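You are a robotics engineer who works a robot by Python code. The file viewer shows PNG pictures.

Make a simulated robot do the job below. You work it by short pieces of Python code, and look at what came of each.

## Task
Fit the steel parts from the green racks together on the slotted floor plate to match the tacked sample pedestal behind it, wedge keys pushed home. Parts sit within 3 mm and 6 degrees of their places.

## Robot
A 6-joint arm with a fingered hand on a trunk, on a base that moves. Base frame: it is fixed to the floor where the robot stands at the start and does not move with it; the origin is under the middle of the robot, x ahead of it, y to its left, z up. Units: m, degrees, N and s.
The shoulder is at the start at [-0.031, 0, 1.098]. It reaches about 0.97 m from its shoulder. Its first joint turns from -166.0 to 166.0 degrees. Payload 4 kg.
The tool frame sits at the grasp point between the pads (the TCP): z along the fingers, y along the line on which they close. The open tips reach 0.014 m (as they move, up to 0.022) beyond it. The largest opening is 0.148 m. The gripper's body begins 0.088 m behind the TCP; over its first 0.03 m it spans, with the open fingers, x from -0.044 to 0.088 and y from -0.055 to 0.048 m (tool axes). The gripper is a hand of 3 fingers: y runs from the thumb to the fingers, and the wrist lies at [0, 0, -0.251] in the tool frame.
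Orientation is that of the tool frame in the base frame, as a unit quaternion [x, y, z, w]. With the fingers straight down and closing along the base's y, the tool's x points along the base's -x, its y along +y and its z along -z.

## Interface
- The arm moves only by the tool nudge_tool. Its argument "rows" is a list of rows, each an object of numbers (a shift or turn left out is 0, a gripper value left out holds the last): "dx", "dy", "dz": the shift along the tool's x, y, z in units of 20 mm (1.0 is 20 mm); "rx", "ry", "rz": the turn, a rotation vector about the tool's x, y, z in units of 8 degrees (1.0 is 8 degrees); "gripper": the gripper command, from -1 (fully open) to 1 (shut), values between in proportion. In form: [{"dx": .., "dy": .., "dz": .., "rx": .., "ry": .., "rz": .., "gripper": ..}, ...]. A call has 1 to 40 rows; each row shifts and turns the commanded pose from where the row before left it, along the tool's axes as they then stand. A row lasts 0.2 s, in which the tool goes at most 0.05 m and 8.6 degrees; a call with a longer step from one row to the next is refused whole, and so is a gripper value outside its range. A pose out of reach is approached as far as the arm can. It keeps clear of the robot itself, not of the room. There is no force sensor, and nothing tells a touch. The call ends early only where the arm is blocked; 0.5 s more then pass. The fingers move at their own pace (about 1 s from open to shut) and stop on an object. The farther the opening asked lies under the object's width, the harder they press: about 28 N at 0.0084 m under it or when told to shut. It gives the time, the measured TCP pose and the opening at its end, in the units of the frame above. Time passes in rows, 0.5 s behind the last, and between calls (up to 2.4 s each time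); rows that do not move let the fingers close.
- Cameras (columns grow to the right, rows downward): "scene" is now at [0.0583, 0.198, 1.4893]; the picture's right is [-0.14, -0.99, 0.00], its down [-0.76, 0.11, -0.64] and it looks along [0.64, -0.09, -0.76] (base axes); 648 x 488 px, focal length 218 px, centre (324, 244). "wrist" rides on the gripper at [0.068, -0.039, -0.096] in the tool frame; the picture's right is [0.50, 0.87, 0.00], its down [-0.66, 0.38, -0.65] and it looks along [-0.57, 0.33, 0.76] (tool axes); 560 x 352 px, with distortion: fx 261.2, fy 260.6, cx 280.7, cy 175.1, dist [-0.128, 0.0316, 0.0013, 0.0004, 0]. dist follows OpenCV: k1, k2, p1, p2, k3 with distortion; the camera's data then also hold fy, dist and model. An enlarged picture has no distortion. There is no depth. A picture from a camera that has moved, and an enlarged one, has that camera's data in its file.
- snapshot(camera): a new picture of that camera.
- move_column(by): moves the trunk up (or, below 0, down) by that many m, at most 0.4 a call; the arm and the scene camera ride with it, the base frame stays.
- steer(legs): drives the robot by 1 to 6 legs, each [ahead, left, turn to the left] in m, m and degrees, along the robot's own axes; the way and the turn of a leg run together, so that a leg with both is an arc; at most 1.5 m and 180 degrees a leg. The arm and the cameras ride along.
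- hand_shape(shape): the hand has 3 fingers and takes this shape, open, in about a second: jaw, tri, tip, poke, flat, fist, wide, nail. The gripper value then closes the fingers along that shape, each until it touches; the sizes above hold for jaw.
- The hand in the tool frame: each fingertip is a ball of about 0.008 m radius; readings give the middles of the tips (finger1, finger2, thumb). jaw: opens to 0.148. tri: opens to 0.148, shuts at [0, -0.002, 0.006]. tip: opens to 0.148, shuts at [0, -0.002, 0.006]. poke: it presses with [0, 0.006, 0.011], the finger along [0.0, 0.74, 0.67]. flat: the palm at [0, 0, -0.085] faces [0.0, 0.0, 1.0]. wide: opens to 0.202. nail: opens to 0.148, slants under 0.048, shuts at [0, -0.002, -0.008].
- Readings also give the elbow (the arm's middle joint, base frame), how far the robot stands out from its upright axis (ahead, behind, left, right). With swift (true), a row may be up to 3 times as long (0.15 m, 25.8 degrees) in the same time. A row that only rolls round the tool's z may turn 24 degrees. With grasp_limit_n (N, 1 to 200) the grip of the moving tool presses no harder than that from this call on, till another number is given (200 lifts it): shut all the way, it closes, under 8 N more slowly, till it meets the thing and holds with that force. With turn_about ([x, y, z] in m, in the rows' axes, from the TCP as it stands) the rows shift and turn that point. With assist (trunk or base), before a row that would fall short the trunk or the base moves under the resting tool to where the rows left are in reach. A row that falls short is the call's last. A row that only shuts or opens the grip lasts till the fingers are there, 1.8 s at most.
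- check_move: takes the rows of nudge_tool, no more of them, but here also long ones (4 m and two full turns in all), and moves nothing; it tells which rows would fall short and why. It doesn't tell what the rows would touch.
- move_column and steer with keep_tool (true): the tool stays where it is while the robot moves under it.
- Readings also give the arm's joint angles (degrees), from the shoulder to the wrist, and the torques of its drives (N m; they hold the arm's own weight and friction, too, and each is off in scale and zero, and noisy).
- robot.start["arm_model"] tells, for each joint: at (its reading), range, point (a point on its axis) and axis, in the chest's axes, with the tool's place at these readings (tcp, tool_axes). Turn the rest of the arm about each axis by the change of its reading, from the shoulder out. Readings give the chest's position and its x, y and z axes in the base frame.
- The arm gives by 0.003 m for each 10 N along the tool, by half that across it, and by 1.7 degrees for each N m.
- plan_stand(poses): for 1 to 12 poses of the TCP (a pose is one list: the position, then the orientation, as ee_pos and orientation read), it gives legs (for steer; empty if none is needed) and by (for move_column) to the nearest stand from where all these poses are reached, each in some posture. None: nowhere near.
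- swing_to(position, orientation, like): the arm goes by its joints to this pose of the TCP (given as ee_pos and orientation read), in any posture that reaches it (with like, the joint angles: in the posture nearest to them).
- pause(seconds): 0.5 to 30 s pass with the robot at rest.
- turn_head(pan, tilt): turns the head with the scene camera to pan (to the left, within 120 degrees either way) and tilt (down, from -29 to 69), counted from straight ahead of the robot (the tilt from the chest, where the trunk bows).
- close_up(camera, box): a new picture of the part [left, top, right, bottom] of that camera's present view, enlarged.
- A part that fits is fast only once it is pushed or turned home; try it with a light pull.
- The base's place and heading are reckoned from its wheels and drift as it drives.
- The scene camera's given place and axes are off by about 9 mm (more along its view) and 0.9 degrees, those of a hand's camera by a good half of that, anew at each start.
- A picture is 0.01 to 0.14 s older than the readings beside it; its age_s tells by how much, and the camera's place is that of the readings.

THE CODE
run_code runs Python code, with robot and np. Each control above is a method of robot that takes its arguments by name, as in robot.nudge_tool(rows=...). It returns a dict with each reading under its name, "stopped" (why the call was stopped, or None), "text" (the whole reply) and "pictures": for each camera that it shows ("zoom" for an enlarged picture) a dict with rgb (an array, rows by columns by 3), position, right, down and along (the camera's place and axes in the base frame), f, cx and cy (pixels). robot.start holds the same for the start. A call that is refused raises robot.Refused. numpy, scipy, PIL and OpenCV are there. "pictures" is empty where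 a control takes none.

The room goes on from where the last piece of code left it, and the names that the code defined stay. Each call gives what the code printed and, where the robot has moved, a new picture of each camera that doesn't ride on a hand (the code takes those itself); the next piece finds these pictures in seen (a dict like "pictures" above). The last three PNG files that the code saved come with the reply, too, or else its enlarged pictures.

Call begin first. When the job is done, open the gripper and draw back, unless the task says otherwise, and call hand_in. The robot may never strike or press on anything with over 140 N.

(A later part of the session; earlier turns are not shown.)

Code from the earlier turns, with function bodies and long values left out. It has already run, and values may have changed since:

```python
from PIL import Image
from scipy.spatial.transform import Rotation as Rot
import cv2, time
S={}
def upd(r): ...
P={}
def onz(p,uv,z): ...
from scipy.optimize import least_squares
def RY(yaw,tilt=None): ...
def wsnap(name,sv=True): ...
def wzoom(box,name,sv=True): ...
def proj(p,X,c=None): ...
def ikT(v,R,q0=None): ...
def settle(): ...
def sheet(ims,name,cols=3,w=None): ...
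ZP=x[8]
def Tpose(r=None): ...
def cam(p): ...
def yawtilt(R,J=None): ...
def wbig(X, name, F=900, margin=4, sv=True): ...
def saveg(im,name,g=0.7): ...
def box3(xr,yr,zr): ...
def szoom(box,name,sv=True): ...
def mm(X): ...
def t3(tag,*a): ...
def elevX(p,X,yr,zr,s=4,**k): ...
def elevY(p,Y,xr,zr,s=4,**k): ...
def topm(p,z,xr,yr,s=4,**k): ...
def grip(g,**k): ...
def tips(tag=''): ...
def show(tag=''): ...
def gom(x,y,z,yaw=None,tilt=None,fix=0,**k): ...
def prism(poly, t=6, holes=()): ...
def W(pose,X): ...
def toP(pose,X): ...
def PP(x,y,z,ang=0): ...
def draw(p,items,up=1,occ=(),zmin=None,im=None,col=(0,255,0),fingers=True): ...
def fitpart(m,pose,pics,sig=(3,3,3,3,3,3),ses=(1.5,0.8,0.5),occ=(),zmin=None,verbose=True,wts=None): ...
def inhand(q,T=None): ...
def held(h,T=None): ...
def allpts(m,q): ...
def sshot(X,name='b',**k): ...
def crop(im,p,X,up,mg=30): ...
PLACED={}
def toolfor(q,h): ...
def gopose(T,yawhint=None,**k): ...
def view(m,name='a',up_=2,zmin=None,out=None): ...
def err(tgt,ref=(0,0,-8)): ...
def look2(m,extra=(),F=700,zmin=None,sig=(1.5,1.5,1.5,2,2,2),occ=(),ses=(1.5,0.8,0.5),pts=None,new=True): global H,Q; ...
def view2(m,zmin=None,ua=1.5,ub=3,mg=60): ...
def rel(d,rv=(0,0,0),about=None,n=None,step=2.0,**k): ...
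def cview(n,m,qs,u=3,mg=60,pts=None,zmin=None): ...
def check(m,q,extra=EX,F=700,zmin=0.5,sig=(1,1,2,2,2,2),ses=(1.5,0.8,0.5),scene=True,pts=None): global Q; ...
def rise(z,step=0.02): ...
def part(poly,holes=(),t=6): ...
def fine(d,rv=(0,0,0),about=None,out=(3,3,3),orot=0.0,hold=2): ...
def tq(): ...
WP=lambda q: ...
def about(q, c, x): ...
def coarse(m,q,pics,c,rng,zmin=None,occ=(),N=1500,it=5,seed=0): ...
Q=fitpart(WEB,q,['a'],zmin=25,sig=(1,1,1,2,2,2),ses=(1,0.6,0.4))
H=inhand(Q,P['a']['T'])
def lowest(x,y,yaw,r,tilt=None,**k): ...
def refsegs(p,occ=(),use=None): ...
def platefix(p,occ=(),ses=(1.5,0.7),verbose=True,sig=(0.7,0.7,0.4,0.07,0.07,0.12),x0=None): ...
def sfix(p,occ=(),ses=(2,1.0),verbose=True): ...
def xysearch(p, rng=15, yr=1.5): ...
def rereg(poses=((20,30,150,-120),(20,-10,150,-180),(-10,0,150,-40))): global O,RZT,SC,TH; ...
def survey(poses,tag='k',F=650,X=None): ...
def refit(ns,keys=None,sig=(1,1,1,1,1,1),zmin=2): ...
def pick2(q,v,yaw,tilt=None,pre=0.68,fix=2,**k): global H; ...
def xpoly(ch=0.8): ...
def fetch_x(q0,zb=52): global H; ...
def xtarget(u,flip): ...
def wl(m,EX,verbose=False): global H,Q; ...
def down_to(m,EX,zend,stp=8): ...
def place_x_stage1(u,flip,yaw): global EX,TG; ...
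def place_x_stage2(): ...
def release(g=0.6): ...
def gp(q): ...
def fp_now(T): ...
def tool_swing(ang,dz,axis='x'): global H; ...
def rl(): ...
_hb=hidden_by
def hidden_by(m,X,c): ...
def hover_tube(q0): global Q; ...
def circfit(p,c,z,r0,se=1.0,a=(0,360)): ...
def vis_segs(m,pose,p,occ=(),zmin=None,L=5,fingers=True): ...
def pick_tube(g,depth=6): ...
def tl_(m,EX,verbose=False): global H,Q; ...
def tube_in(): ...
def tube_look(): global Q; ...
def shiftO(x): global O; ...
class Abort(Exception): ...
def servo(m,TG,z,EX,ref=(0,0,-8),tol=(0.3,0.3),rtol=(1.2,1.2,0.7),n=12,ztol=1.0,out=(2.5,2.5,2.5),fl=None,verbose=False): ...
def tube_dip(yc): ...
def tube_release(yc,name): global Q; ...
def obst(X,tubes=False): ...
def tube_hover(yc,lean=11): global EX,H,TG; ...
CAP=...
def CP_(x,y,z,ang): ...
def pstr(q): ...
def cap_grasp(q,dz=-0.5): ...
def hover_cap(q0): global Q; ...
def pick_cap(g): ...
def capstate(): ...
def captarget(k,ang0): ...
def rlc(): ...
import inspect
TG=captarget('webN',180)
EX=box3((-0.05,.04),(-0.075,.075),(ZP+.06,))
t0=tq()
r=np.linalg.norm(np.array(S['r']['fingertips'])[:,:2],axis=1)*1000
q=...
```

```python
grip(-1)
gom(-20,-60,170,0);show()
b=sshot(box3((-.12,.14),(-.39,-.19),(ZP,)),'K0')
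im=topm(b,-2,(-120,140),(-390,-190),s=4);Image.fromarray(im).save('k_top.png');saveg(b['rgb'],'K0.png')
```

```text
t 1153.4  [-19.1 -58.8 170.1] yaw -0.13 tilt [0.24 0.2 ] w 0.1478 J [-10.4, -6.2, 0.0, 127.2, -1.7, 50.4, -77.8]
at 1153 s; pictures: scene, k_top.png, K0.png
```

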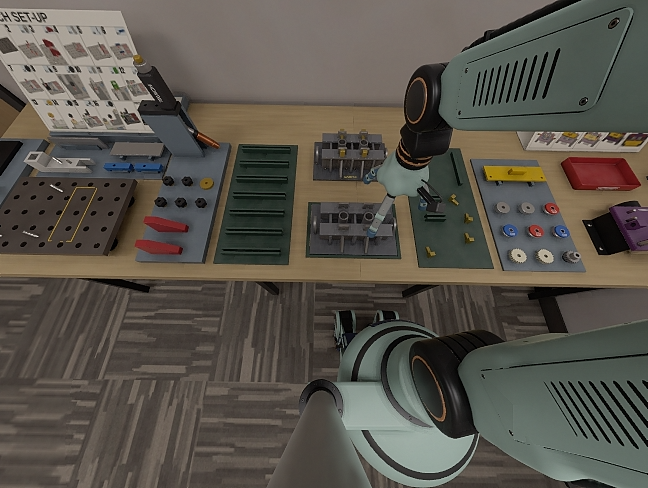

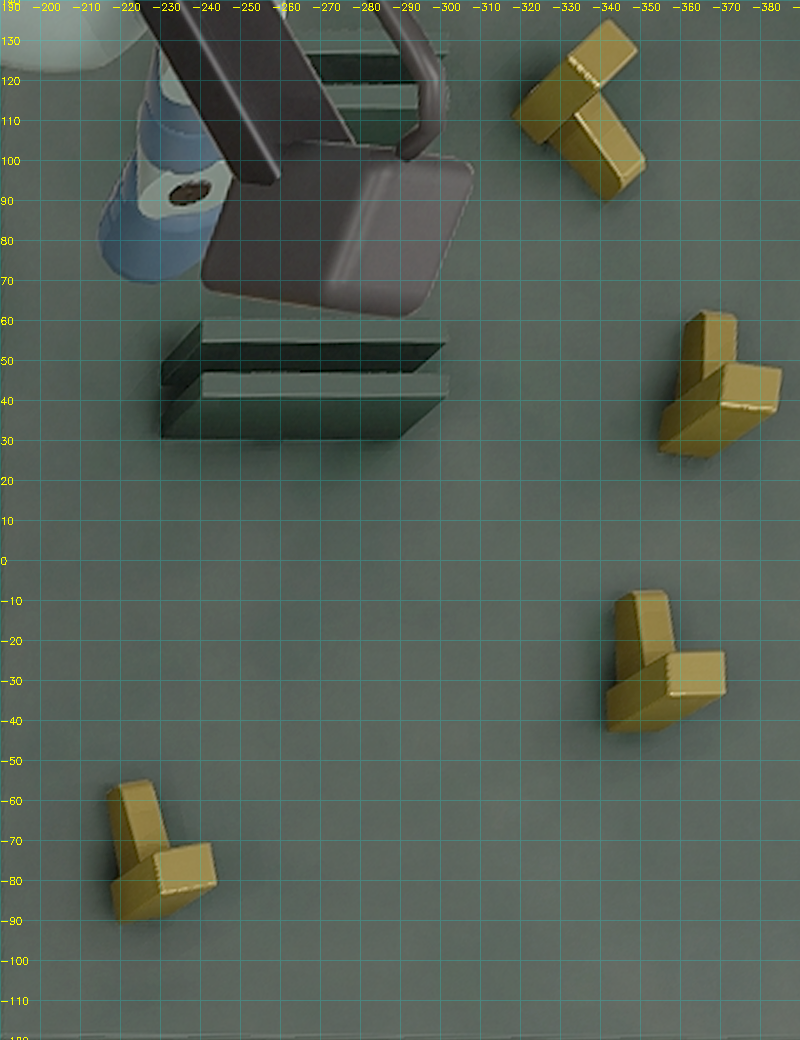

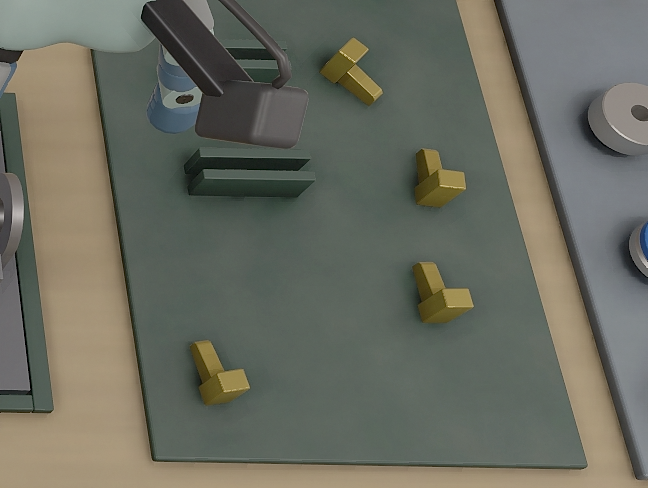

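```python
gom(-30,-348,150,-30);
KB=box3((-.048,-.008),(-.360,-.336),(ZP-.002,ZP+.022))
for n,yaw,(x,y) in (('kb1',-30,(-30,-348)),('kb2',-120,(-30,-348)),('kb3',-210,(-30,-348))):
    gom(x,y,48,yaw,step=0.015,fix=1);settle();show()
    wbig(KB,n,1500,margin=6)
```

```text
t 1158.8  [ -30.3 -347.3   48.1] yaw -29.91 tilt [-0.21  0.04] w 0.1478 J [36.4, 15.7, 0.0, 124.7, 9.4, 32.7, -103.4]
 t 1162.3  [ -29.7 -347.4   48.5] yaw -120.23 tilt [-0.14 -0.18] w 0.1478 J [36.5, 15.6, 0.0, 124.7, 9.8, 32.7, -13.5]
 t 1166.2  [ -31.2 -348.    47.9] yaw -210.11 tilt [ 0.21 -0.06] w 0.1478 J [36.8, 15.8, 0.0, 124.6, 10.2, 33.0, 75.7]
at 1166 s; pictures: scene, kb1.png, kb2.png, kb3.png
```

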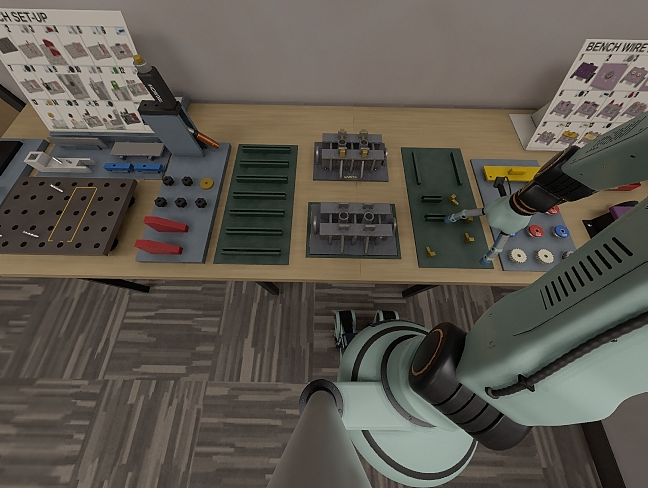

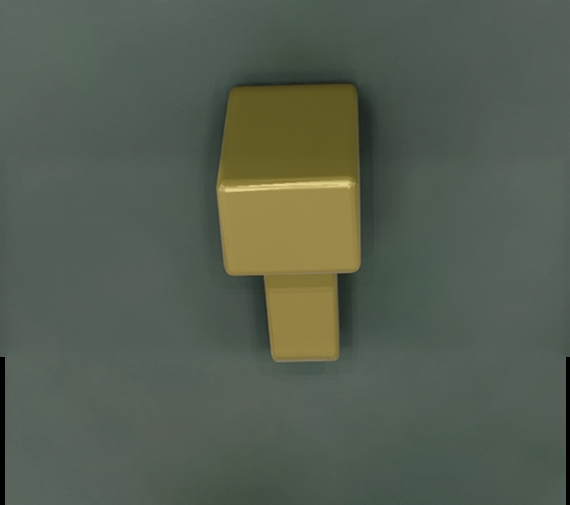

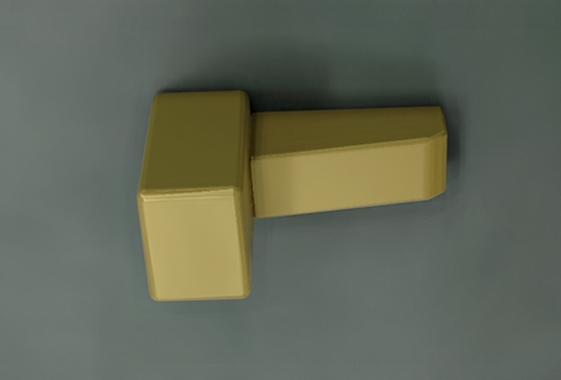

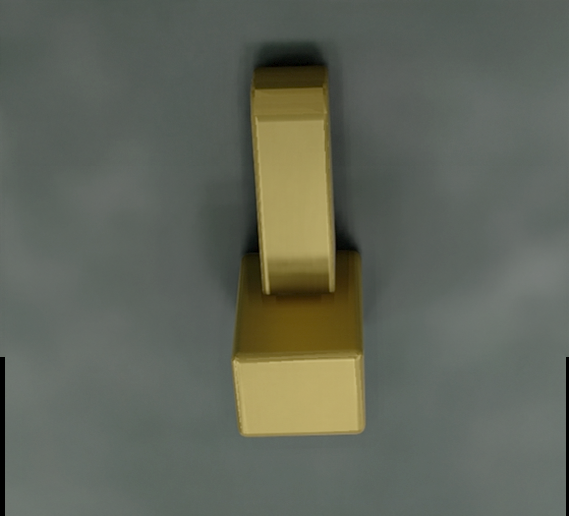

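```python
t3('head top back a','kb1',(219,186),'kb2',(139,195),'kb3',(365,433))
t3('head top back b','kb1',(358,183),'kb2',(150,300),'kb3',(240,436))
t3('head top front a','kb1',(226,275),'kb2',(240,191),'kb3',(363,355))
t3('head top front b','kb1',(360,272),'kb2',(250,298),'kb3',(233,358))
t3('head bot back a','kb1',(230,86),'kb2',(155,92))
t3('head bot front a','kb3',(360,251),'kb2',(248,91))
t3('wedge top root a','kb3',(333,291),'kb2',(254,158))
t3('wedge top root b','kb3',(264,292),'kb2',(255,216))
t3('wedge top end a','kb3',(327,118),'kb2',(430,140),'kb1',(273,361))
t3('wedge top end b','kb3',(258,120),'kb2',(433,199),'kb1',(339,360))
t3('nose top a','kb3',(324,87),'kb2',(446,133))
t3('nose bot a','kb3',(327,66),'kb2',(441,106))
```

```text
head top back a [ -43.4 -352.7   15. ] [3.8 6.3 3.9]
head top back b [ -42.2 -344.1   25.8] [4.6 5.8 3.3]
head top front a [ -32.8 -352.4   14.9] [3.9 6.3 4. ]
head top front b [ -32.2 -343.9   25.9] [4.7 5.8 3.2]
head bot back a [ -41.4 -352.1  -11.9] [4.8 4.8]
head bot front a [ -35.8 -352.3  -13.5] [4.5 4.5]
wedge top root a [ -33.3 -350.4    2.6] [2.5 2.5]
wedge top root b [ -29.7 -346.    15.6] [2. 2.]
wedge top end a [ -12.1 -349.8    3.7] [2.6 3.7 2.2]
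wedge top end b [ -12.5 -345.3   10.5] [1.3 3.2 2.9]
nose top a [ -11.1 -349.7   -1.7] [2.4 2.4]
nose bot a [ -11.4 -349.8   -8.1] [2.6 2.6]
at 1166 s; pictures: none, as the robot has not moved
```

```python
t3('head top back +','kb1',(358,183),'kb2',(139,195),'kb3',(240,436))
t3('head top back -','kb1',(219,186),'kb2',(150,300),'kb3',(365,433))
t3('head top front +','kb1',(360,272),'kb2',(240,191),'kb3',(233,358))
t3('head top front -','kb1',(226,275),'kb2',(250,298),'kb3',(363,355))
t3('head bot back +','kb1',(357,85),'kb2',(155,92))
t3('head bot front +','kb3',(241,254),'kb2',(248,91))
t3('wedge top root +','kb3',(264,292),'kb2',(254,158))
t3('wedge top root -','kb3',(333,291),'kb2',(255,216))
t3('wedge top end +','kb3',(258,120),'kb2',(430,140),'kb1',(339,360))
t3('wedge top end -','kb3',(327,118),'kb2',(433,199),'kb1',(273,361))
t3('nose top +','kb3',(254,90),'kb2',(446,133))
t3('nose bot +','kb3',(254,67),'kb2',(441,106))
```

```text
head top back + [ -42.9 -341.7   20.3] [0.6 0.4 0.3]
head top back - [ -42.7 -355.2   20.1] [0.4 0.2 0.4]
head top front + [ -32.7 -341.4   20.3] [0.6 0.4 0.3]
head top front - [ -32.3 -355.    20.2] [0.5 0.5 0.4]
head bot back + [ -42.9 -341.5   -1.1] [0.4 0.4]
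head bot front + [ -32.2 -341.4   -0.1] [0.1 0.1]
wedge top root + [ -31.4 -344.4    9.4] [0.2 0.2]
wedge top root - [ -31.6 -352.     9. ] [0.2 0.2]
wedge top end + [ -12.4 -343.8    7. ] [0.8 0.3 0.6]
wedge top end - [ -12.1 -351.3    7. ] [0.6 0.6 0.4]
nose top + [ -10.3 -344.1    4.9] [0.1 0.1]
nose bot + [ -10.4 -343.9   -0.9] [0.1 0.1]
at 1166 s; pictures: none, as the robot has not moved
```

```python
def mkkey(Lh=10,Wh=14,Hh=22,Lw=22,Ww=8,h0=11.4,h1=9.0,ch=2.0,cz=2.0,i=0.15):
    hd=prism([(-Lh+i,i),(-i,i),(-i,Hh-i),(-Lh+i,Hh-i)],Wh-2*i)
    wd=prism([(-1,i*.5),(Lw-i,i*.5),(Lw-i,h1-cz),(Lw-ch,h1-i*.5),(-1,h0+(h0-h1)/(Lw-ch)-i*.5)],Ww-i)
    E=list(hd['E'])
    for a,b,n1,n2 in wd['E']:
        a=np.array(a,float);b=np.array(b,float)
        if max(a[0],b[0])<0: continue
        if a[0]<0.3: a=a+(b-a)*(0.3-a[0])/(b[0]-a[0])
        if b[0]<0.3: b=b+(a-b)*(0.3-b[0])/(a[0]-b[0])
        E.append((a.tolist(),b.tolist(),n1,n2))
    return dict(E=E,loops=[np.array([(-Lh,0),(Lw,0),(Lw,h1),(0,h0),(0,Hh),(-Lh,Hh)],float)],t=Wh,sub=[hd,wd])
_hb_old=hidden_by
def hidden_by(m,X,c):
    if 'sub' in m: return _hb(m['sub'][0],X,c)|_hb(m['sub'][1],X,c)
    return _hb_old(m,X,c)
KEY=mkkey()
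q=PP(-32.5,-348.3,-1.8,1.5)
for n in('kb1','kb2','kb3'):
    Q=fitpart(KEY,q,[n],sig=(1,1,1,1,1,2),ses=(1.2,.7,.4));view(KEY,n,1.3)
```

```text
fit [ -34.  -347.8   -0.1] ang 1.60 lean(x,y) [0.77 0.17] n [33] res [0.05] sd [0.22 0.06 0.36 0.25 0.18 0.16]
 fit [ -32.  -347.3   -0.9] ang 3.40 lean(x,y) [-0.91 -1.27] n [39] res [0.13] sd [0.11 0.3  0.45 0.42 0.45 0.41]
 fit [ -32.4 -348.4   -1.5] ang 1.70 lean(x,y) [-0.62 -0.2 ] n [40] res [0.04] sd [0.2  0.06 0.29 0.25 0.57 0.19]
at 1166 s; pictures: kb1.png, kb2.png, kb3.png
```

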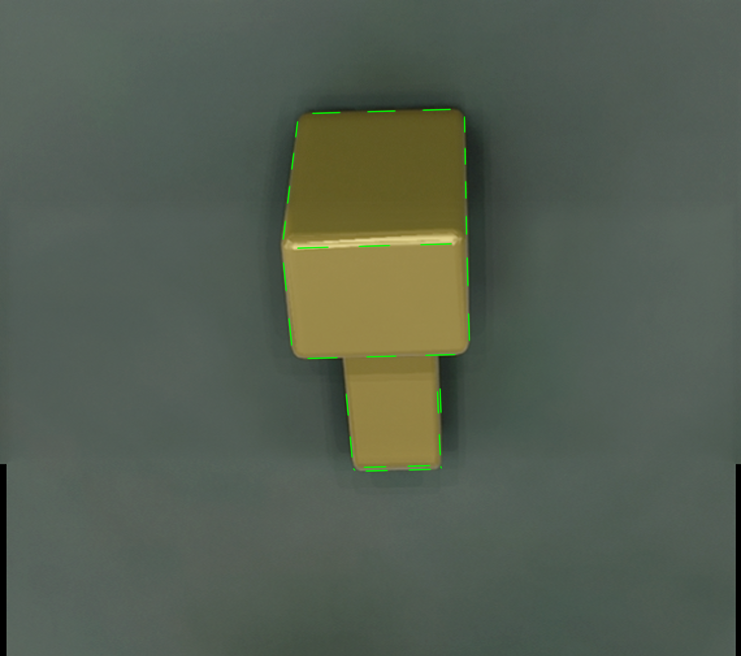

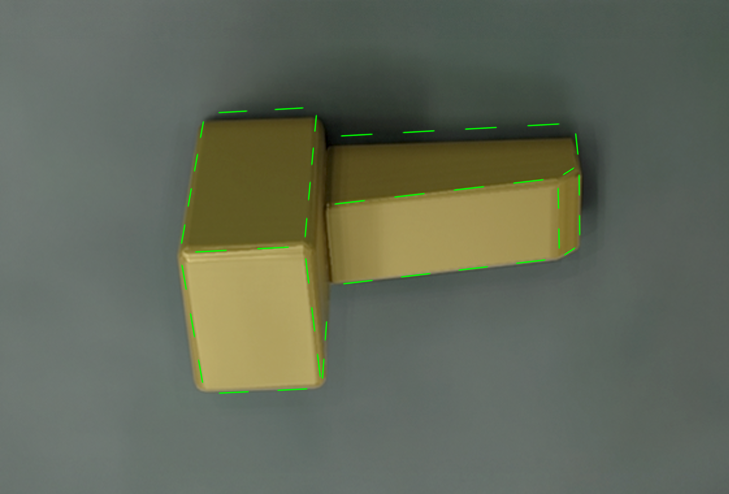

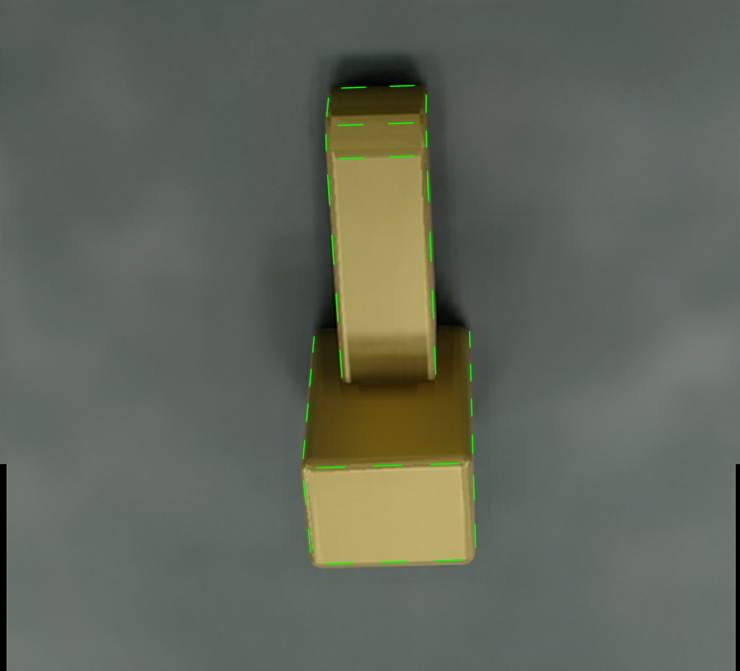

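```python
def yel(p):
    if isinstance(p,str): p=P[p]
    f=cv2.GaussianBlur(p['rgb'].astype(np.float32),(0,0),0.6)
    y=((f[...,0]+f[...,1])/2-f[...,2])/(f.mean(2)+12)
    y=(np.clip(y,0,0.45)/0.45*200+20).astype(np.uint8)
    o={k:v for k,v in p.items() if k in('f','cx','cy','T','r','cam','rr','position','right','down','along','fy','dist')};o['rgb']=np.dstack([y]*3);return o
sheet([yel(n)['rgb'] for n in('kb1','kb2','kb3')],'y.png')
```

```text
at 1166 s; pictures: y.png
```

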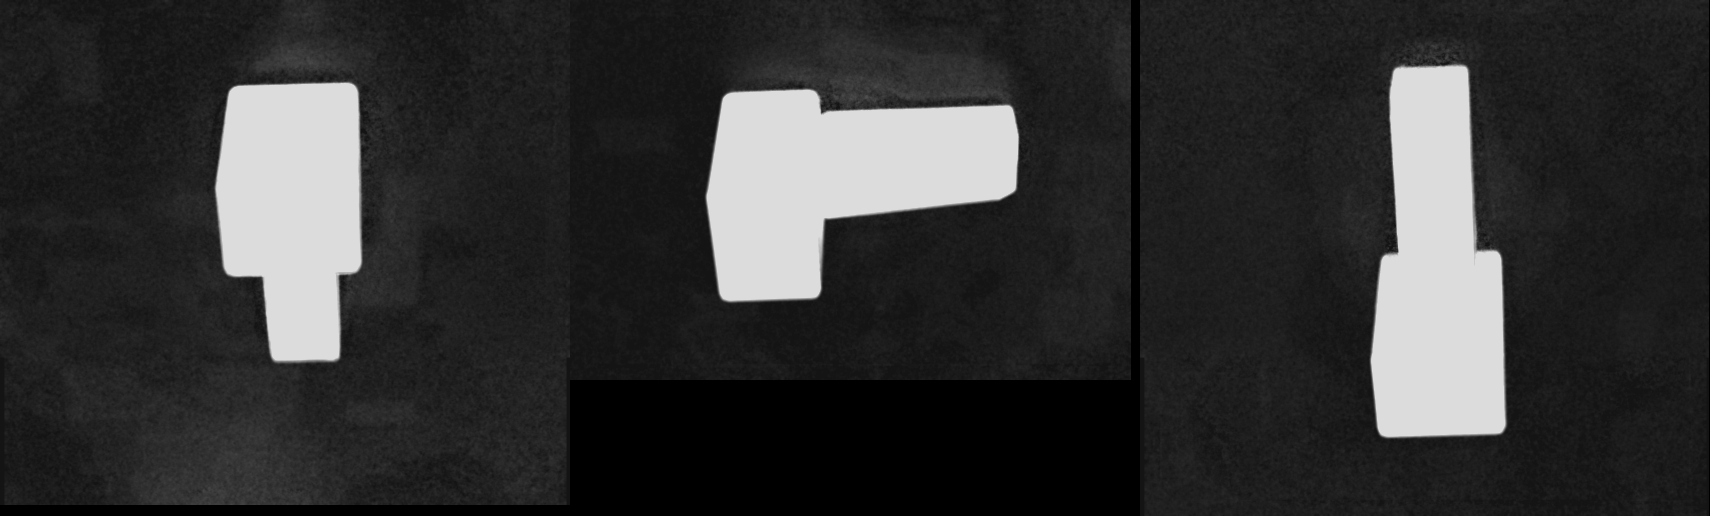

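```python
from scipy.spatial import ConvexHull
KP=dict(Lh=10,Wh=14,Hh=22,Lw=22,Ww=8,h0=11.4,h1=9.0,ch=2.0,cz=2.0,r=0.8,rw=0.5)
def kverts(k=None):
    k=k or KP;r,rw=k['r'],k['rw']
    hd=[(u,n,z) for u in(-k['Lh']+r,-r) for n in(-k['Wh']/2+r,k['Wh']/2-r) for z in(r,k['Hh']-r)]
    sl=(k['h0']-k['h1'])/(k['Lw']-k['ch'])
    pr=[(-2,rw),(k['Lw']-rw,rw),(k['Lw']-rw,k['h1']-k['cz']-rw*.4),(k['Lw']-k['ch']-rw*.4,k['h1']-rw),(-2,k['h0']+2*sl-rw)]
    wd=[(u,n,z) for u,z in pr for n in(-k['Ww']/2+rw,k['Ww']/2-rw)]
    return [(np.array(hd),r),(np.array(wd),rw)]
def sdhull(uv,pts):
    V=uv[ConvexHull(uv).vertices];A=V;D=np.roll(V,-1,0)-V
    w=pts[:,None]-A[None];t=((w*D).sum(2)/(D*D).sum(1)).clip(0,1);d=np.linalg.norm(w-t[...,None]*D,axis=2).min(1)
    ins=((D[None,:,0]*w[...,1]-D[None,:,1]*w[...,0])>0).all(1);return np.where(ins,-d,d)
def ksd(p,q,pts,k=None):
    c=cam(p);o=[]
    for V,r in kverts(k):
        X=W(q,V);sc=p['f']/((X.mean(0)-c[0])@c[1][:,2]*1000);o.append(sdhull(proj(p,X,c),pts)/sc-r)
    return np.minimum(*o)
def kcontour(p,q,thr=0.27,near=4,stp=0.5,fing=True,occ=()):
    f=cv2.GaussianBlur(p['rgb'].astype(np.float32),(0,0),0.6);y=((f[...,0]+f[...,1])/2-f[...,2])/(f.mean(2)+12)
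    U=3;m=(cv2.resize(y,None,fx=U,fy=U,interpolation=cv2.INTER_LINEAR)>thr).astype(np.uint8)
    cs,_=cv2.findContours(m,cv2.RETR_EXTERNAL,cv2.CHAIN_APPROX_NONE);c=cam(p);sc=p['f']/((q[0]-c[0])@c[1][:,2]*1000)
    cs=[a[::max(1,int(stp*sc*U)),0] for a in cs if cv2.contourArea(a)>(2*sc*U)**2]
    if not cs: return np.zeros((0,2))
    pts=(np.concatenate(cs)+0.5)/U-0.5;Hh,Ww=y.shape
    pts=pts[(pts[:,0]>3)&(pts[:,1]>3)&(pts[:,0]<Ww-4)&(pts[:,1]<Hh-4)]
    pts=pts[np.abs(ksd(p,q,pts))<near]
    if fing and len(pts):
        bl=((f[...,2]-f[...,0])/(f.mean(2)+12)>0.16).astype(np.uint8);bl=cv2.morphologyEx(bl,cv2.MORPH_OPEN,np.ones((3,3),np.uint8))
        d=cv2.distanceTransform(1-bl,cv2.DIST_L2,3);pts=pts[d[pts[:,1].round().astype(int),pts[:,0].round().astype(int)]>0.8*sc+1.5]
    return pts
def kfit(q,pics,sig=(2,2,2,3,3,3),nears=(3,1.2,0.6),thr=0.27,verbose=True,c=(0,0,0),sel=None):
    pics=[P[p] if isinstance(p,str) else p for p in pics];x=np.zeros(6);sig=np.array(sig,float)
    for near in nears:
        cur=about(q,c,x);D=[(p,kcontour(p,cur,thr,near)) for p in pics]
        if sel: D=[(p,U[sel(p,cur,U)]) for p,U in D if len(U)]
        D=[d for d in D if len(d[1])]
        def f(x):
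            qq=about(q,c,x);o=[]
            for p,U in D:
                e=ksd(p,qq,U)/max(0.15,near/4);o.append(0.5*np.sign(e)*np.sqrt(np.log1p(e*e)))
            return np.concatenate(o+[x/sig])
        s=least_squares(f,x,diff_step=None,x_scale=1.0);x=s.x
    qq=about(q,c,x)
    for p,U in D: p['kc']=U
    if verbose: print(' kfit',pstr(qq),'n',[len(U) for p,U in D],'res',[round(float(np.median(np.abs(ksd(p,qq,U)))),2) for p,U in D],'sd',np.sqrt(np.diag(np.linalg.inv(s.jac.T@s.jac))).round(2))
    return qq
def kdraw(p,q,u=1.5,mg=50,extra=()):
    if isinstance(p,str): p=P[p]
    im=draw(p,[(KEY,q)],u,occ=[v for k,v in PLACED.items() if np.linalg.norm(v[1][0]-q[0])>0.003 and v[0] is not KEY])
    if 'pf' in p:
        for a,b in p['pf'][0]:
            c,d=(proj(p,[a*.7+b*.3,a*.3+b*.7])+0.5)*u-0.5;cv2.line(im,tuple(np.round(c*16).astype(int).tolist()),tuple(np.round(d*16).astype(int).tolist()),(255,60,60),1,cv2.LINE_AA,4)
    for a in p.get('kc',[]): cv2.circle(im,tuple(np.round((a+0.5)*u-0.5).astype(int).tolist()),1,(255,0,255),-1)
    return crop(im,p,np.r_[allpts(KEY,q),np.array(extra).reshape(-1,3)],u,mg)
ns=['kb1','kb2','kb3'];q0=PP(-32.5,-348.3,-1.3,1.7)
Us=[kcontour(P[n],q0,near=3) for n in ns];names=list(KP)
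def f(x):
    k=dict(zip(names,x[:11]));q=PP(*x[11:15]);o=[]
    for j,n in enumerate(ns):
        d=x[15+6*j:21+6*j];o+=[ksd(P[n],about(q,(0,0,0),d),Us[j],k)/0.15,d/np.array([.5,.5,.4,.15,.15,.15])]
    return np.concatenate(o+[(x[:11]-np.array(list(KP.values())))/1.0])
s=least_squares(f,np.r_[list(KP.values()),-32.5,-348.3,-1.3,1.7,np.zeros(18)],loss='soft_l1')
sd=np.sqrt(np.diag(np.linalg.inv(s.jac.T@s.jac)))
print({n:(round(a,2),round(b,2)) for n,a,b in zip(names,s.x.tolist(),sd.tolist())},s.x[11:].round(2),np.median(np.abs(s.fun))*0.15)
```

```text
{'Lh': (10.9, 0.07), 'Wh': (13.96, 0.07), 'Hh': (22.19, 0.16), 'Lw': (22.07, 0.11), 'Ww': (8.1, 0.05), 'h0': (10.92, 0.18), 'h1': (7.88, 0.21), 'ch': (1.83, 0.26), 'cz': (2.08, 0.24), 'r': (1.11, 0.09), 'rw': (0.73, 0.11)} [ -32.61 -348.15   -1.51    1.59   -0.45    0.31    0.78    0.03    0.17   -0.02    0.65   -0.23   -0.07   -0.05   -0.16   -0.02   -0.06   -0.05   -0.42
    0.07    0.04    0.04] 0.02207218959647228
at 1166 s; pictures: none, as the robot has not moved
```

```python
KP.update(dict(zip(names,[10.9,14,22.1,22.05,8.05,11.0,8.0,1.9,2.0,1.1,0.7])))
KEY=mkkey(**{k:KP[k] for k in names[:9]},i=0.25)
kB=PP(-32.6,-348.15,-1.5,1.6)
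rise(170);gom(100,-200,170,-120);gom(270,-35,150,-120,step=0.02);gom(270,-35,128,-120,step=0.01,fix=1);settle();show()
wbig(box3((.215,.325),(-.055,-.015),(ZP+.06,ZP+.1)),'sk1',900)
```

```text
t 1176.2  [270.6 -35.4 128. ] yaw -119.85 tilt [-0.22 -0.03] w 0.1478 J [-7.5, 37.8, 0.0, 64.8, -1.5, 68.6, 38.5]
at 1176 s; pictures: scene, sk1.png
```

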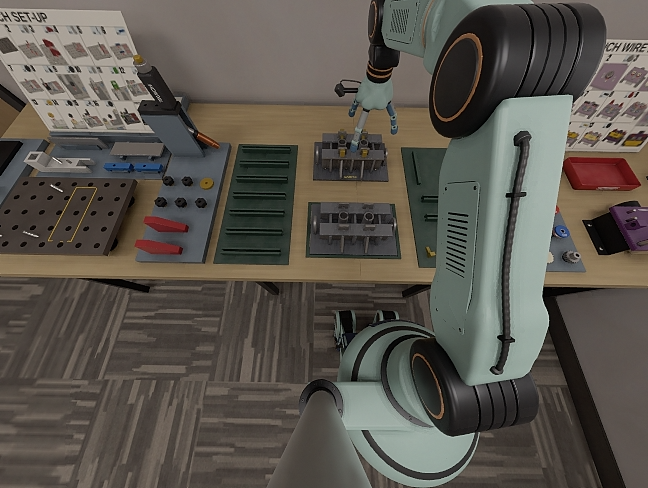

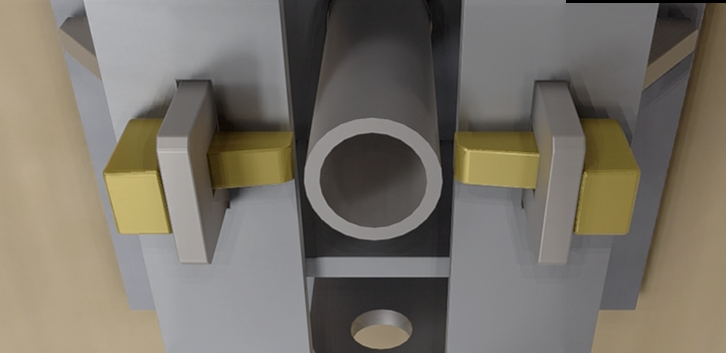

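```python
gom(308.5,-35,128,-117,step=0.01,fix=1);settle();show();print(mm(cam(wbig(box3((.28,.325),(-.055,-.015),(ZP+.06,ZP+.1)),'sk2',1500))[0]))
gom(232,-35,128,-117,step=0.01,fix=1);settle();show();print(mm(cam(wbig(box3((.215,.26),(-.055,-.015),(ZP+.06,ZP+.1)),'sk3',1500))[0]))
```

```text
t 1178.7  [307.7 -35.2 128.2] yaw -116.86 tilt [ 0.12 -0.17] w 0.1478 J [-6.9, 45.3, 0.0, 50.4, -1.0, 75.3, 34.6]
[307.6  49.3 228.8]
 t 1182.1  [231.7 -35.  128.4] yaw -117.30 tilt [0.11 0.31] w 0.1478 J [-7.9, 31.5, 0.0, 76.5, -1.2, 63.5, 36.3]
[233.1  49.5 229. ]
at 1182 s; pictures: scene, sk2.png, sk3.png
```

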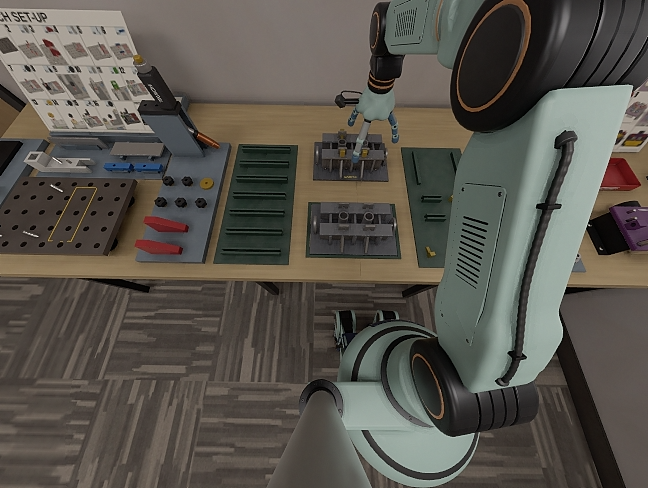

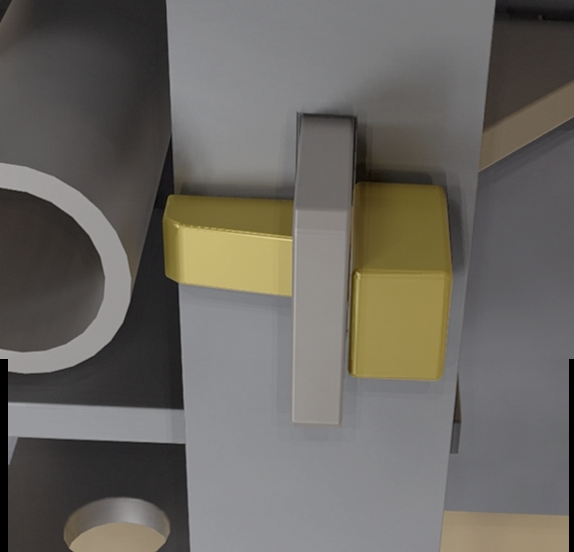

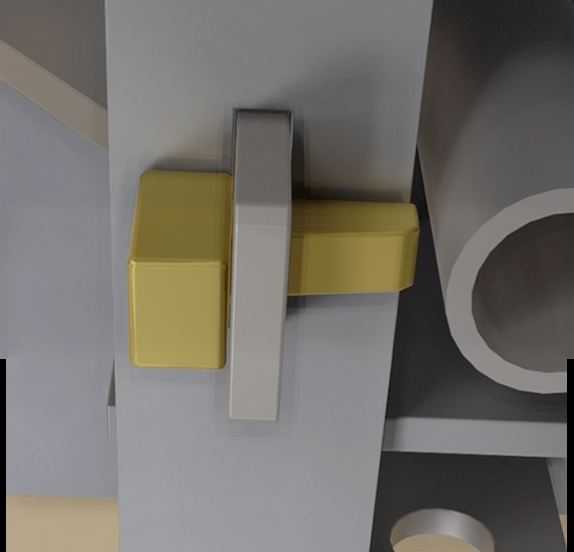

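```python
print([(j['range']) for j in robot.start['arm_model']['joints']] if 'joints' in robot.start['arm_model'] else robot.start['arm_model'])
rise(170);gom(60,-250,170,-180,step=0.025)
upd(robot.hand_shape(shape='tri'));tips()
grip(0.6);settle();tips()
def key_grasp(q,ub=-10.5,zt=13):
    a=np.degrees(np.arctan2(*q[1].apply([1,0,0])[[1,0]]));yaw=a-210
    if yaw<-262: yaw+=360
    return W(q,(ub,0,zt+6))[0],yaw
v,yaw=key_grasp(kB);print(mm(v),yaw,ikT(v,RY(yaw)))
gom(*(mm(v)+[0,0,70]),yaw);gom(*(mm(v)+[0,0,25]),yaw,step=0.012,fix=1);settle();show()
p=wbig(allpts(KEY,kB),'a',1100,sv=False);Q=kfit(kB,[p],sig=(2,2,.3,.3,.3,3));Image.fromarray(kdraw(p,Q,1.5,200)).save('a.png')
```

```text
{'at': [-19.41, -7.53, 0.0, 113.2, -3.22, 65.99, -69.49], 'range': [[-164.0, 164.0], [-84.0, 118.0], [0.0, 0.0], [2.0, 147.0], [-164.0, 164.0], [-115.0, 115.0], [-172.0, 172.0]], 'point': [[0.03, 0.0, -0.1675], [0.03, 0.0, 0.0], [0.0161, -0.0049, 0.1114], [0.0193, -0.0038, 0.3762], [0.1294, 0.035, 0.3829], [0.3428, 0.1102, 0.3194], [0.3536, 0.1102, 0.2503]], 'axis': [[0.0, 0.0, -1.0], [-0.3323, 0.9432, 0.0], [0.0, 0.0, 0.0], [-0.3323, 0.9432, 0.0], [0.9081, 0.32, -0.27], [-0.3461, 0.9366, -0.0541], [0.1543, -0.0001, -0.988]], 'slides': [False, False, False, False, False, False, False], 'tcp': [0.3815, 0.1102, 0.0718], 'tool_axes': [[-0.988, 0.0001, -0.1543], [0.0001, 1.0, 0.0], [0.1543, -0.0001, -0.988]]}
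 tri w 0.1478 [[71.7, 40.7, 5.7], [-70.6, 40.9, 7.0], [-0.5, -81.9, 6.8]]
 tri w 0.0298 [[19.4, 10.5, 5.4], [-19.5, 11.0, 5.8], [0.3, -23.7, 6.7]]
[ -43.1 -348.4   17.5] -208.4 (array([ 37.3,  19. ,   0. , 127.2,  11.8,  27.3,  71.6]), 0.0)
 t 1194.1  [ -43.7 -349.2   42.8] yaw -208.40 tilt [-0.06 -0.07] w 0.0298 J [37.8, 15.5, 0.0, 126.7, 10.5, 31.1, 72.6]
 kfit [ -32.2 -349.3   -1.3] ang 1.82 lean(x,y) [-0.08  0.26] n [224] res [0.05] sd [0.12 0.06 0.2  0.2  0.27 0.2 ]
at 1194 s; pictures: scene, a.png
```

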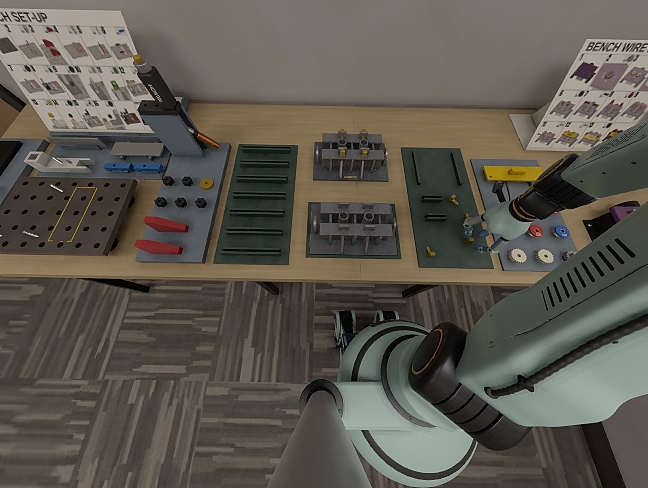

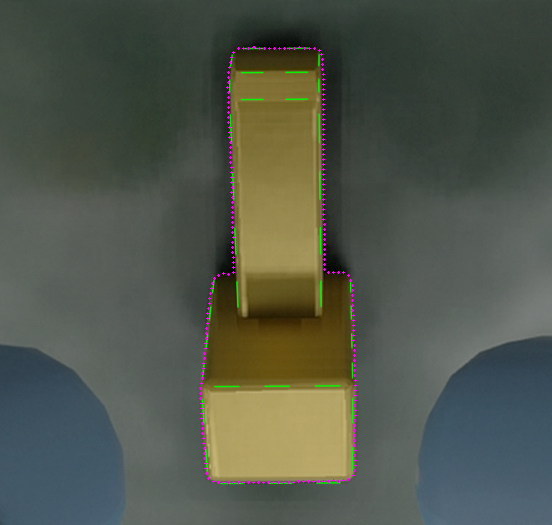

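```python
def ktips(q=None):
    t,R=Tpose();f=t+R.apply(np.array(S['r']['fingertips']));print(' tips in key (u,n,z)',toP(q or Q,f).round(1).tolist())
def klook(q=None,F=1100,sig=(2,2,2,4,4,4),nears=(3,1.2,.6),mg=150,sv=True):
    global Q,H
    q=q or held(H);p=wbig(np.r_[allpts(KEY,q),W(q,[(-12,14,15),(-12,-14,15)])],'a',F,sv=False);Q=kfit(q,[p],sig=sig,nears=nears,c=(-5,0,12));H=inhand(Q,p['T']);ktips()
    if sv: Image.fromarray(kdraw(p,Q,1.5,mg)).save('a.png')
kB=Q;v,yaw=key_grasp(kB)
gom(*mm(v),yaw,step=0.006,fix=2);settle();show();klook(kB,sig=(1,1,.3,.3,.3,2));kB=Q
grip(1.0,grasp_limit_n=12);settle();tips();klook(kB)
```

```text
t 1196.8  [ -42.5 -349.6   17.8] yaw -208.26 tilt [-0.08 -0.07] w 0.0298 J [37.4, 19.0, 0.0, 127.0, 11.7, 27.3, 71.4]
 kfit [ -31.8 -348.8   -1.1] ang 2.03 lean(x,y) [-0.15  0.38] n [228] res [0.03] sd [0.12 0.03 0.19 0.18 0.27 0.15]
 tips in key (u,n,z) [[0.7, -19.4, 13.4], [-33.1, -0.2, 13.1], [1.5, 19.8, 12.3]]
 tri w 0.0125 [[13.3, 8.6, 4.5], [-4.4, 2.4, 4.6], [-0.5, -14.6, 5.0]]
 kfit [ -29.3 -349.9    0.8] ang 1.19 lean(x,y) [-0.87  1.75] n [132] res [0.04] sd [0.44 0.17 1.01 0.82 1.32 0.29]
 tips in key (u,n,z) [[-5.5, -13.7, 12.2], [-17.8, 0.4, 12.7], [-6.1, 13.3, 12.5]]
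at 1199 s; pictures: scene, a.png
```

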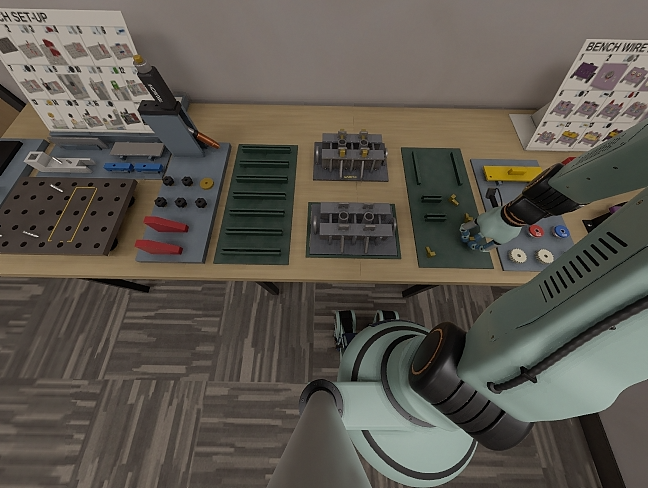

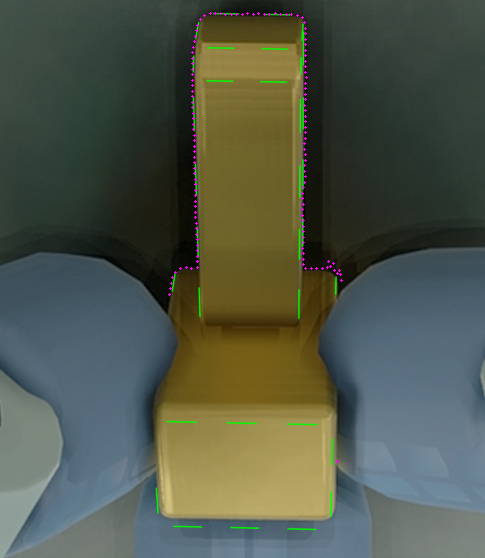

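```python
def kcontour(p,q,thr=0.27,near=4,stp=0.5,fing=True,occ=()):
    f=cv2.GaussianBlur(p['rgb'].astype(np.float32),(0,0),0.6);y=((f[...,0]+f[...,1])/2-f[...,2])/(f.mean(2)+12)
    U=3;m=(cv2.resize(y,None,fx=U,fy=U,interpolation=cv2.INTER_LINEAR)>thr).astype(np.uint8)
    cs,_=cv2.findContours(m,cv2.RETR_EXTERNAL,cv2.CHAIN_APPROX_NONE);c=cam(p);sc=p['f']/((q[0]-c[0])@c[1][:,2]*1000)
    cs=[a[::max(1,int(stp*sc*U)),0] for a in cs if cv2.contourArea(a)>(2*sc*U)**2]
    if not cs: return np.zeros((0,2))
    pts=(np.concatenate(cs)+0.5)/U-0.5;Hh,Ww=y.shape
    pts=pts[(pts[:,0]>3)&(pts[:,1]>3)&(pts[:,0]<Ww-4)&(pts[:,1]<Hh-4)]
    pts=pts[np.abs(ksd(p,q,pts))<near]
    if fing and len(pts):
        bl=((f[...,2]-f[...,0])/(f.mean(2)+12)>0.16).astype(np.uint8);bl=cv2.morphologyEx(bl,cv2.MORPH_OPEN,np.ones((3,3),np.uint8))
        d=cv2.distanceTransform(1-bl,cv2.DIST_L2,3);ok=d[pts[:,1].round().astype(int),pts[:,0].round().astype(int)]>0.8*sc+1.5
        top_=sdhull(proj(p,W(q,[(u,n,22) for u in(-10.9,-3) for n in(-7,7)]),c),pts)/sc
        pts=pts[ok|(top_<min(near,1.5))]
    return pts
t0=tq();rel([0,0,8],step=2);tips();print(tq()-t0);klook(nears=(3,2,1,.6))
rel([0,0,30],step=5);tips();klook()
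```

```text
tri w 0.0132 [[11.9, 8.3, 5.2], [-4.4, 2.4, 4.6], [0.0, -14.1, 5.1]]
[ 0.15 -0.19]
 kfit [ -31.3 -349.8    7.6] ang 1.26 lean(x,y) [3.9  1.94] n [186] res [0.06] sd [0.22 0.05 0.34 0.43 0.84 0.27]
 tips in key (u,n,z) [[-6.2, -12.6, 12.2], [-17.5, 0.6, 12.4], [-5.5, 12.8, 13.2]]
 tri w 0.0132 [[11.5, 6.8, 4.8], [-4.4, 2.4, 4.6], [0.0, -14.1, 5.1]]
 kfit [ -30.7 -350.3   38.4] ang 0.46 lean(x,y) [4.51 0.28] n [187] res [0.03] sd [0.18 0.08 0.32 0.61 0.67 0.36]
 tips in key (u,n,z) [[-5.6, -11.4, 13.3], [-17.4, 0.1, 12.6], [-5.6, 12.4, 13.0]]
at 1202 s; pictures: scene, a.png
```

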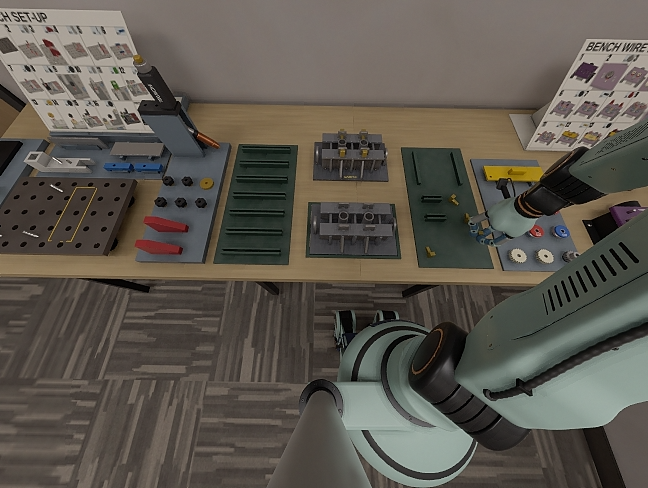

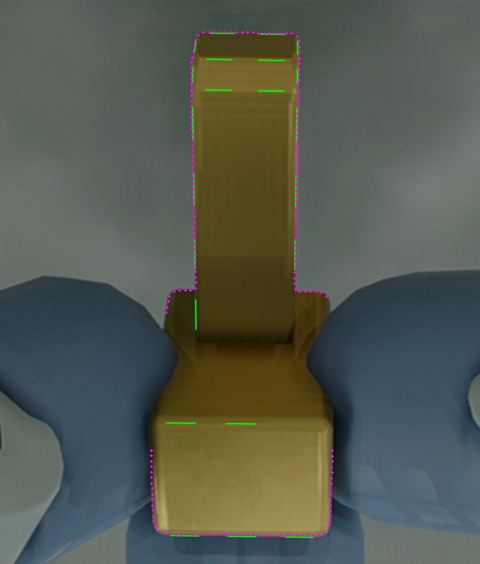

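```python
USE=['web','x','t','cap']
def keytarget(wk,sy):
    q=PLACED[wk][1];sx=np.sign(mm(q[0])[0]);u=q[1].apply([1,0,0]);u*=np.sign(u[1]);n=np.cross(u,[0,0,1]);n*=-sx*np.sign(n[0])
    c=W(q,(0,0,72))[0]+u*0.035*sy-n*0.003;c[2]=ZP+0.066
    return (c,Rot.from_euler('z',np.arctan2(n[1],n[0])))
def tenonbox(tg): return W(tg,[(u,n,z) for u in(0,6) for n in(-14,14) for z in(0,24)])
def kerr(pr=True):
    a=toP(TG,W(Q,[(22,0,0),(0,0,0)]));rv=np.degrees((TG[1].inv()*Q[1]).as_rotvec())
    if pr: print('  nose',a[0].round(2),'root',a[1].round(2),'roll,pitch(down+),yaw',rv.round(2),'tq',tq())
    return a,rv
def kl(F=800,sig=(.7,.7,.4,.7,.7,.7),scene=False,sv=False,pr=True,q=None,nears=(2,1,.6),inh=True):
    global Q,H
    q0=q or held(H);p=wbig(np.r_[allpts(KEY,q0),W(TG,[(u,n,z) for u in(-15,45) for n in(-22,22) for z in(0,)]),tenonbox(TG)],'a',F,sv=False)
    x=platefix(p,[(KEY,q0)],verbose=pr,sig=(1.2,1.2,.6,.07,.07,.12));q0=q or held(H,p['T']);ps=[p]
    if scene:
        b=sshot(np.r_[allpts(KEY,q0),box3((-.06,.06),(-.06,.06),(ZP,ZP+.09))],margin=2);sfix(b,[(KEY,q0)]);ps.append(b)
    def sel(p,cur,U):
        c=cam(p);sc=p['f']/((cur[0]-c[0])@c[1][:,2]*1000);ok=np.ones(len(U),bool)
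        if toP(TG,c[0])[0]>0: ok&=sdhull(proj(p,tenonbox(TG),c),U)/sc>0.6
        return ok
    Q=kfit(q0,ps,sig=sig,nears=nears,c=(-5,0,12),sel=sel,verbose=pr)
    if inh: H=inhand(Q,p['T'])
    if sv:
        ims=[kdraw(p,Q,1.5,60,extra=np.r_[tenonbox(TG),W(TG,[(35,20,0),(35,-20,0)])])]+([kdraw(b,Q,4,80)] if scene else [])
        Hh=max(i.shape[0] for i in ims);Image.fromarray(np.hstack([np.pad(i,((0,Hh-i.shape[0]),(0,4),(0,0))) for i in ims])).save('a.png')
    return kerr(pr)
TG=keytarget('webN',1);print(pstr(TG))
def kpose(u,z): return (W(TG,(u,0,z))[0],TG[1])
for u,z in((-27,28),(-27,1.5),(-8,1)):
    T=toolfor(kpose(u,z),H);print(mm(T[0]),yawtilt(T[1]),ikT(*T))
T=toolfor(kpose(-27,28),H)
rise(150);gom(-70,-150,150,-210,step=0.025);gopose((T[0]+[0,0,.03],T[1]),-210,step=0.025);gopose(T,-210,step=0.01);settle();show();tips()
kl(sig=(1,1,1,2,2,2),sv=True)
```

```text
[-37.6  35.1  66. ] ang -0.09 lean(x,y) [0. 0.]
[-77.4  35.3 111.5] (np.float64(-208.93863658325623), array([ 0.1381, -4.6409,  0.    ])) (array([-32.5,  -4. ,   0. , 138.7, -12.7,  34.5, 161.9]), 0.0)
[-77.4  35.3  85. ] (np.float64(-208.93863658325623), array([ 0.1381, -4.6409,  0.    ])) (array([-32. ,  -0.2,   0. , 140.3, -14.6,  29.2, 163.7]), 0.0)
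[-58.4  35.3  84.5] (np.float64(-208.93863658325623), array([ 0.1381, -4.6409,  0.    ])) (array([-30.1,   1.7,   0. , 137.5, -13.5,  29.7, 160.8]), 0.0)
 t 1209.5  [-77.1  35.5 111.3] yaw -208.82 tilt [-0.01 -4.55] w 0.0133 J [-32.4, -3.9, 0.0, 138.6, -12.7, 34.6, 161.7]
 tri w 0.0133 [[12.8, 6.9, 4.8], [-4.3, 1.8, 3.8], [0.0, -14.1, 5.1]]
 plate [-0.    0.06  0.05 -0.02 -0.01  0.08] n 106 res 0.1
 kfit [-63.6  35.8  93.9] ang 1.66 lean(x,y) [ 0.13 -0.31] n [134] res [0.03] sd [0.23 0.08 0.49 0.49 1.33 0.36]
  nose [-4.01  1.29 27.81] root [-26.     0.62  27.85] roll,pitch(down+),yaw [0.31 0.12 1.75] tq [-9.33 -4.82]
at 1210 s; pictures: scene, a.png
```

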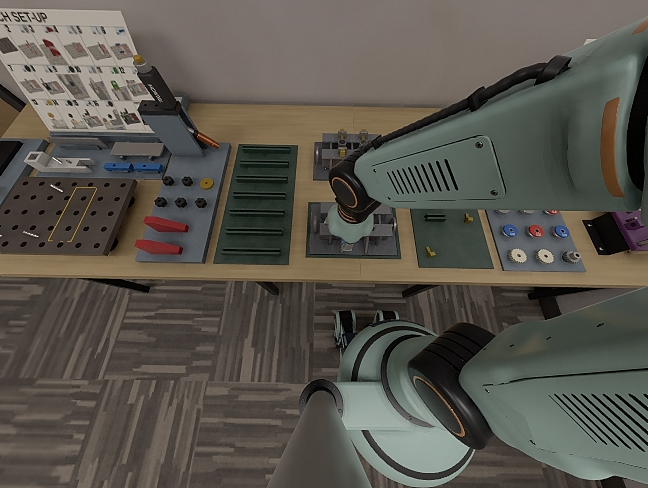

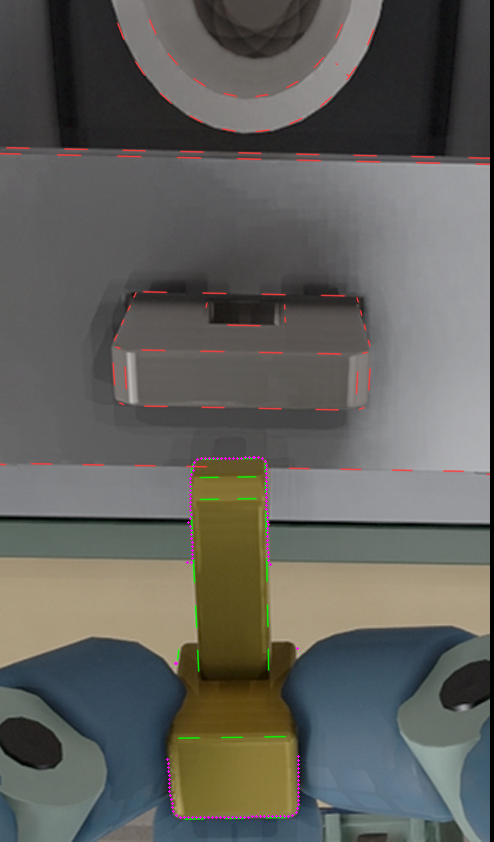

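```python
kfit.__defaults__=tuple(0.42 if d==0.27 else d for d in kfit.__defaults__);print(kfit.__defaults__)
def kservo(u,z,tol=(1.0,0.25,0.5),rtol=(1.2,1.5,0.6),n=10,out=(-2,2,2)):
    t0=tq();hist=[]
    for i in range(n):
        if abs((tq()-t0)[1])>1.5 and np.abs(tq()-t0).max()>2.5: print('LOAD',t0,tq());raise Abort()
        a,rv=kl(pr=False);e=a[0]*0.7+a[1]*0.3-[u+22*0.7,0,z];bad=np.abs(e)>tol;rb=np.abs(rv)>rtol;ok=not(bad.any() or rb.any());hist.append(e.round(1).tolist())
        if ok or i==n-1: print(' kservo',i,ok,hist);kerr();return ok
        d=np.where(bad,-e*np.where(np.abs(e)<1.5,0.6,0.85),0)
        fine(TG[1].apply(d),TG[1].apply(np.where(rb,-rv*0.85,0)),W(Q,(15,0,0)),out=TG[1].apply(np.where(bad,out,0)))
kl(sig=(1,1,1,2,2,2));kservo(-27,27,tol=(1,.5,1.5))
rel([0,0,-20],step=3);kl(sv=True)
```

```text
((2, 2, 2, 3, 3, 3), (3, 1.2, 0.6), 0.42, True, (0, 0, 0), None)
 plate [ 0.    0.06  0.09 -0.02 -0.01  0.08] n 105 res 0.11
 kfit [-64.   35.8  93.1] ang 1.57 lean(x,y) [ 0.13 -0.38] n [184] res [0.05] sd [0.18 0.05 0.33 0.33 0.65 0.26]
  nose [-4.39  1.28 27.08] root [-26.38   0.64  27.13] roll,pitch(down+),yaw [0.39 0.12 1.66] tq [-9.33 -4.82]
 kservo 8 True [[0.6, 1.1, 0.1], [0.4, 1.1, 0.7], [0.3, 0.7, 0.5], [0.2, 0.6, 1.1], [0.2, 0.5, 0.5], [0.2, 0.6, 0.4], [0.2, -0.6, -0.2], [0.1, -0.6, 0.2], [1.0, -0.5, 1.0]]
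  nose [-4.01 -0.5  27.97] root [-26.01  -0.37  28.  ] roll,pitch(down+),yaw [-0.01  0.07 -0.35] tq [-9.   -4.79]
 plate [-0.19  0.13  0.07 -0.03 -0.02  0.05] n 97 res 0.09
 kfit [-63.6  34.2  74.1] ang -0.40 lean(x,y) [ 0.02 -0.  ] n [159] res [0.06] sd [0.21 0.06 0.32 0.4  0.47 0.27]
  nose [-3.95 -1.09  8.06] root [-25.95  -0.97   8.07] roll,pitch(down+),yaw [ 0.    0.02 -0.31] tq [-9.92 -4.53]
at 1220 s; pictures: scene, a.png
```

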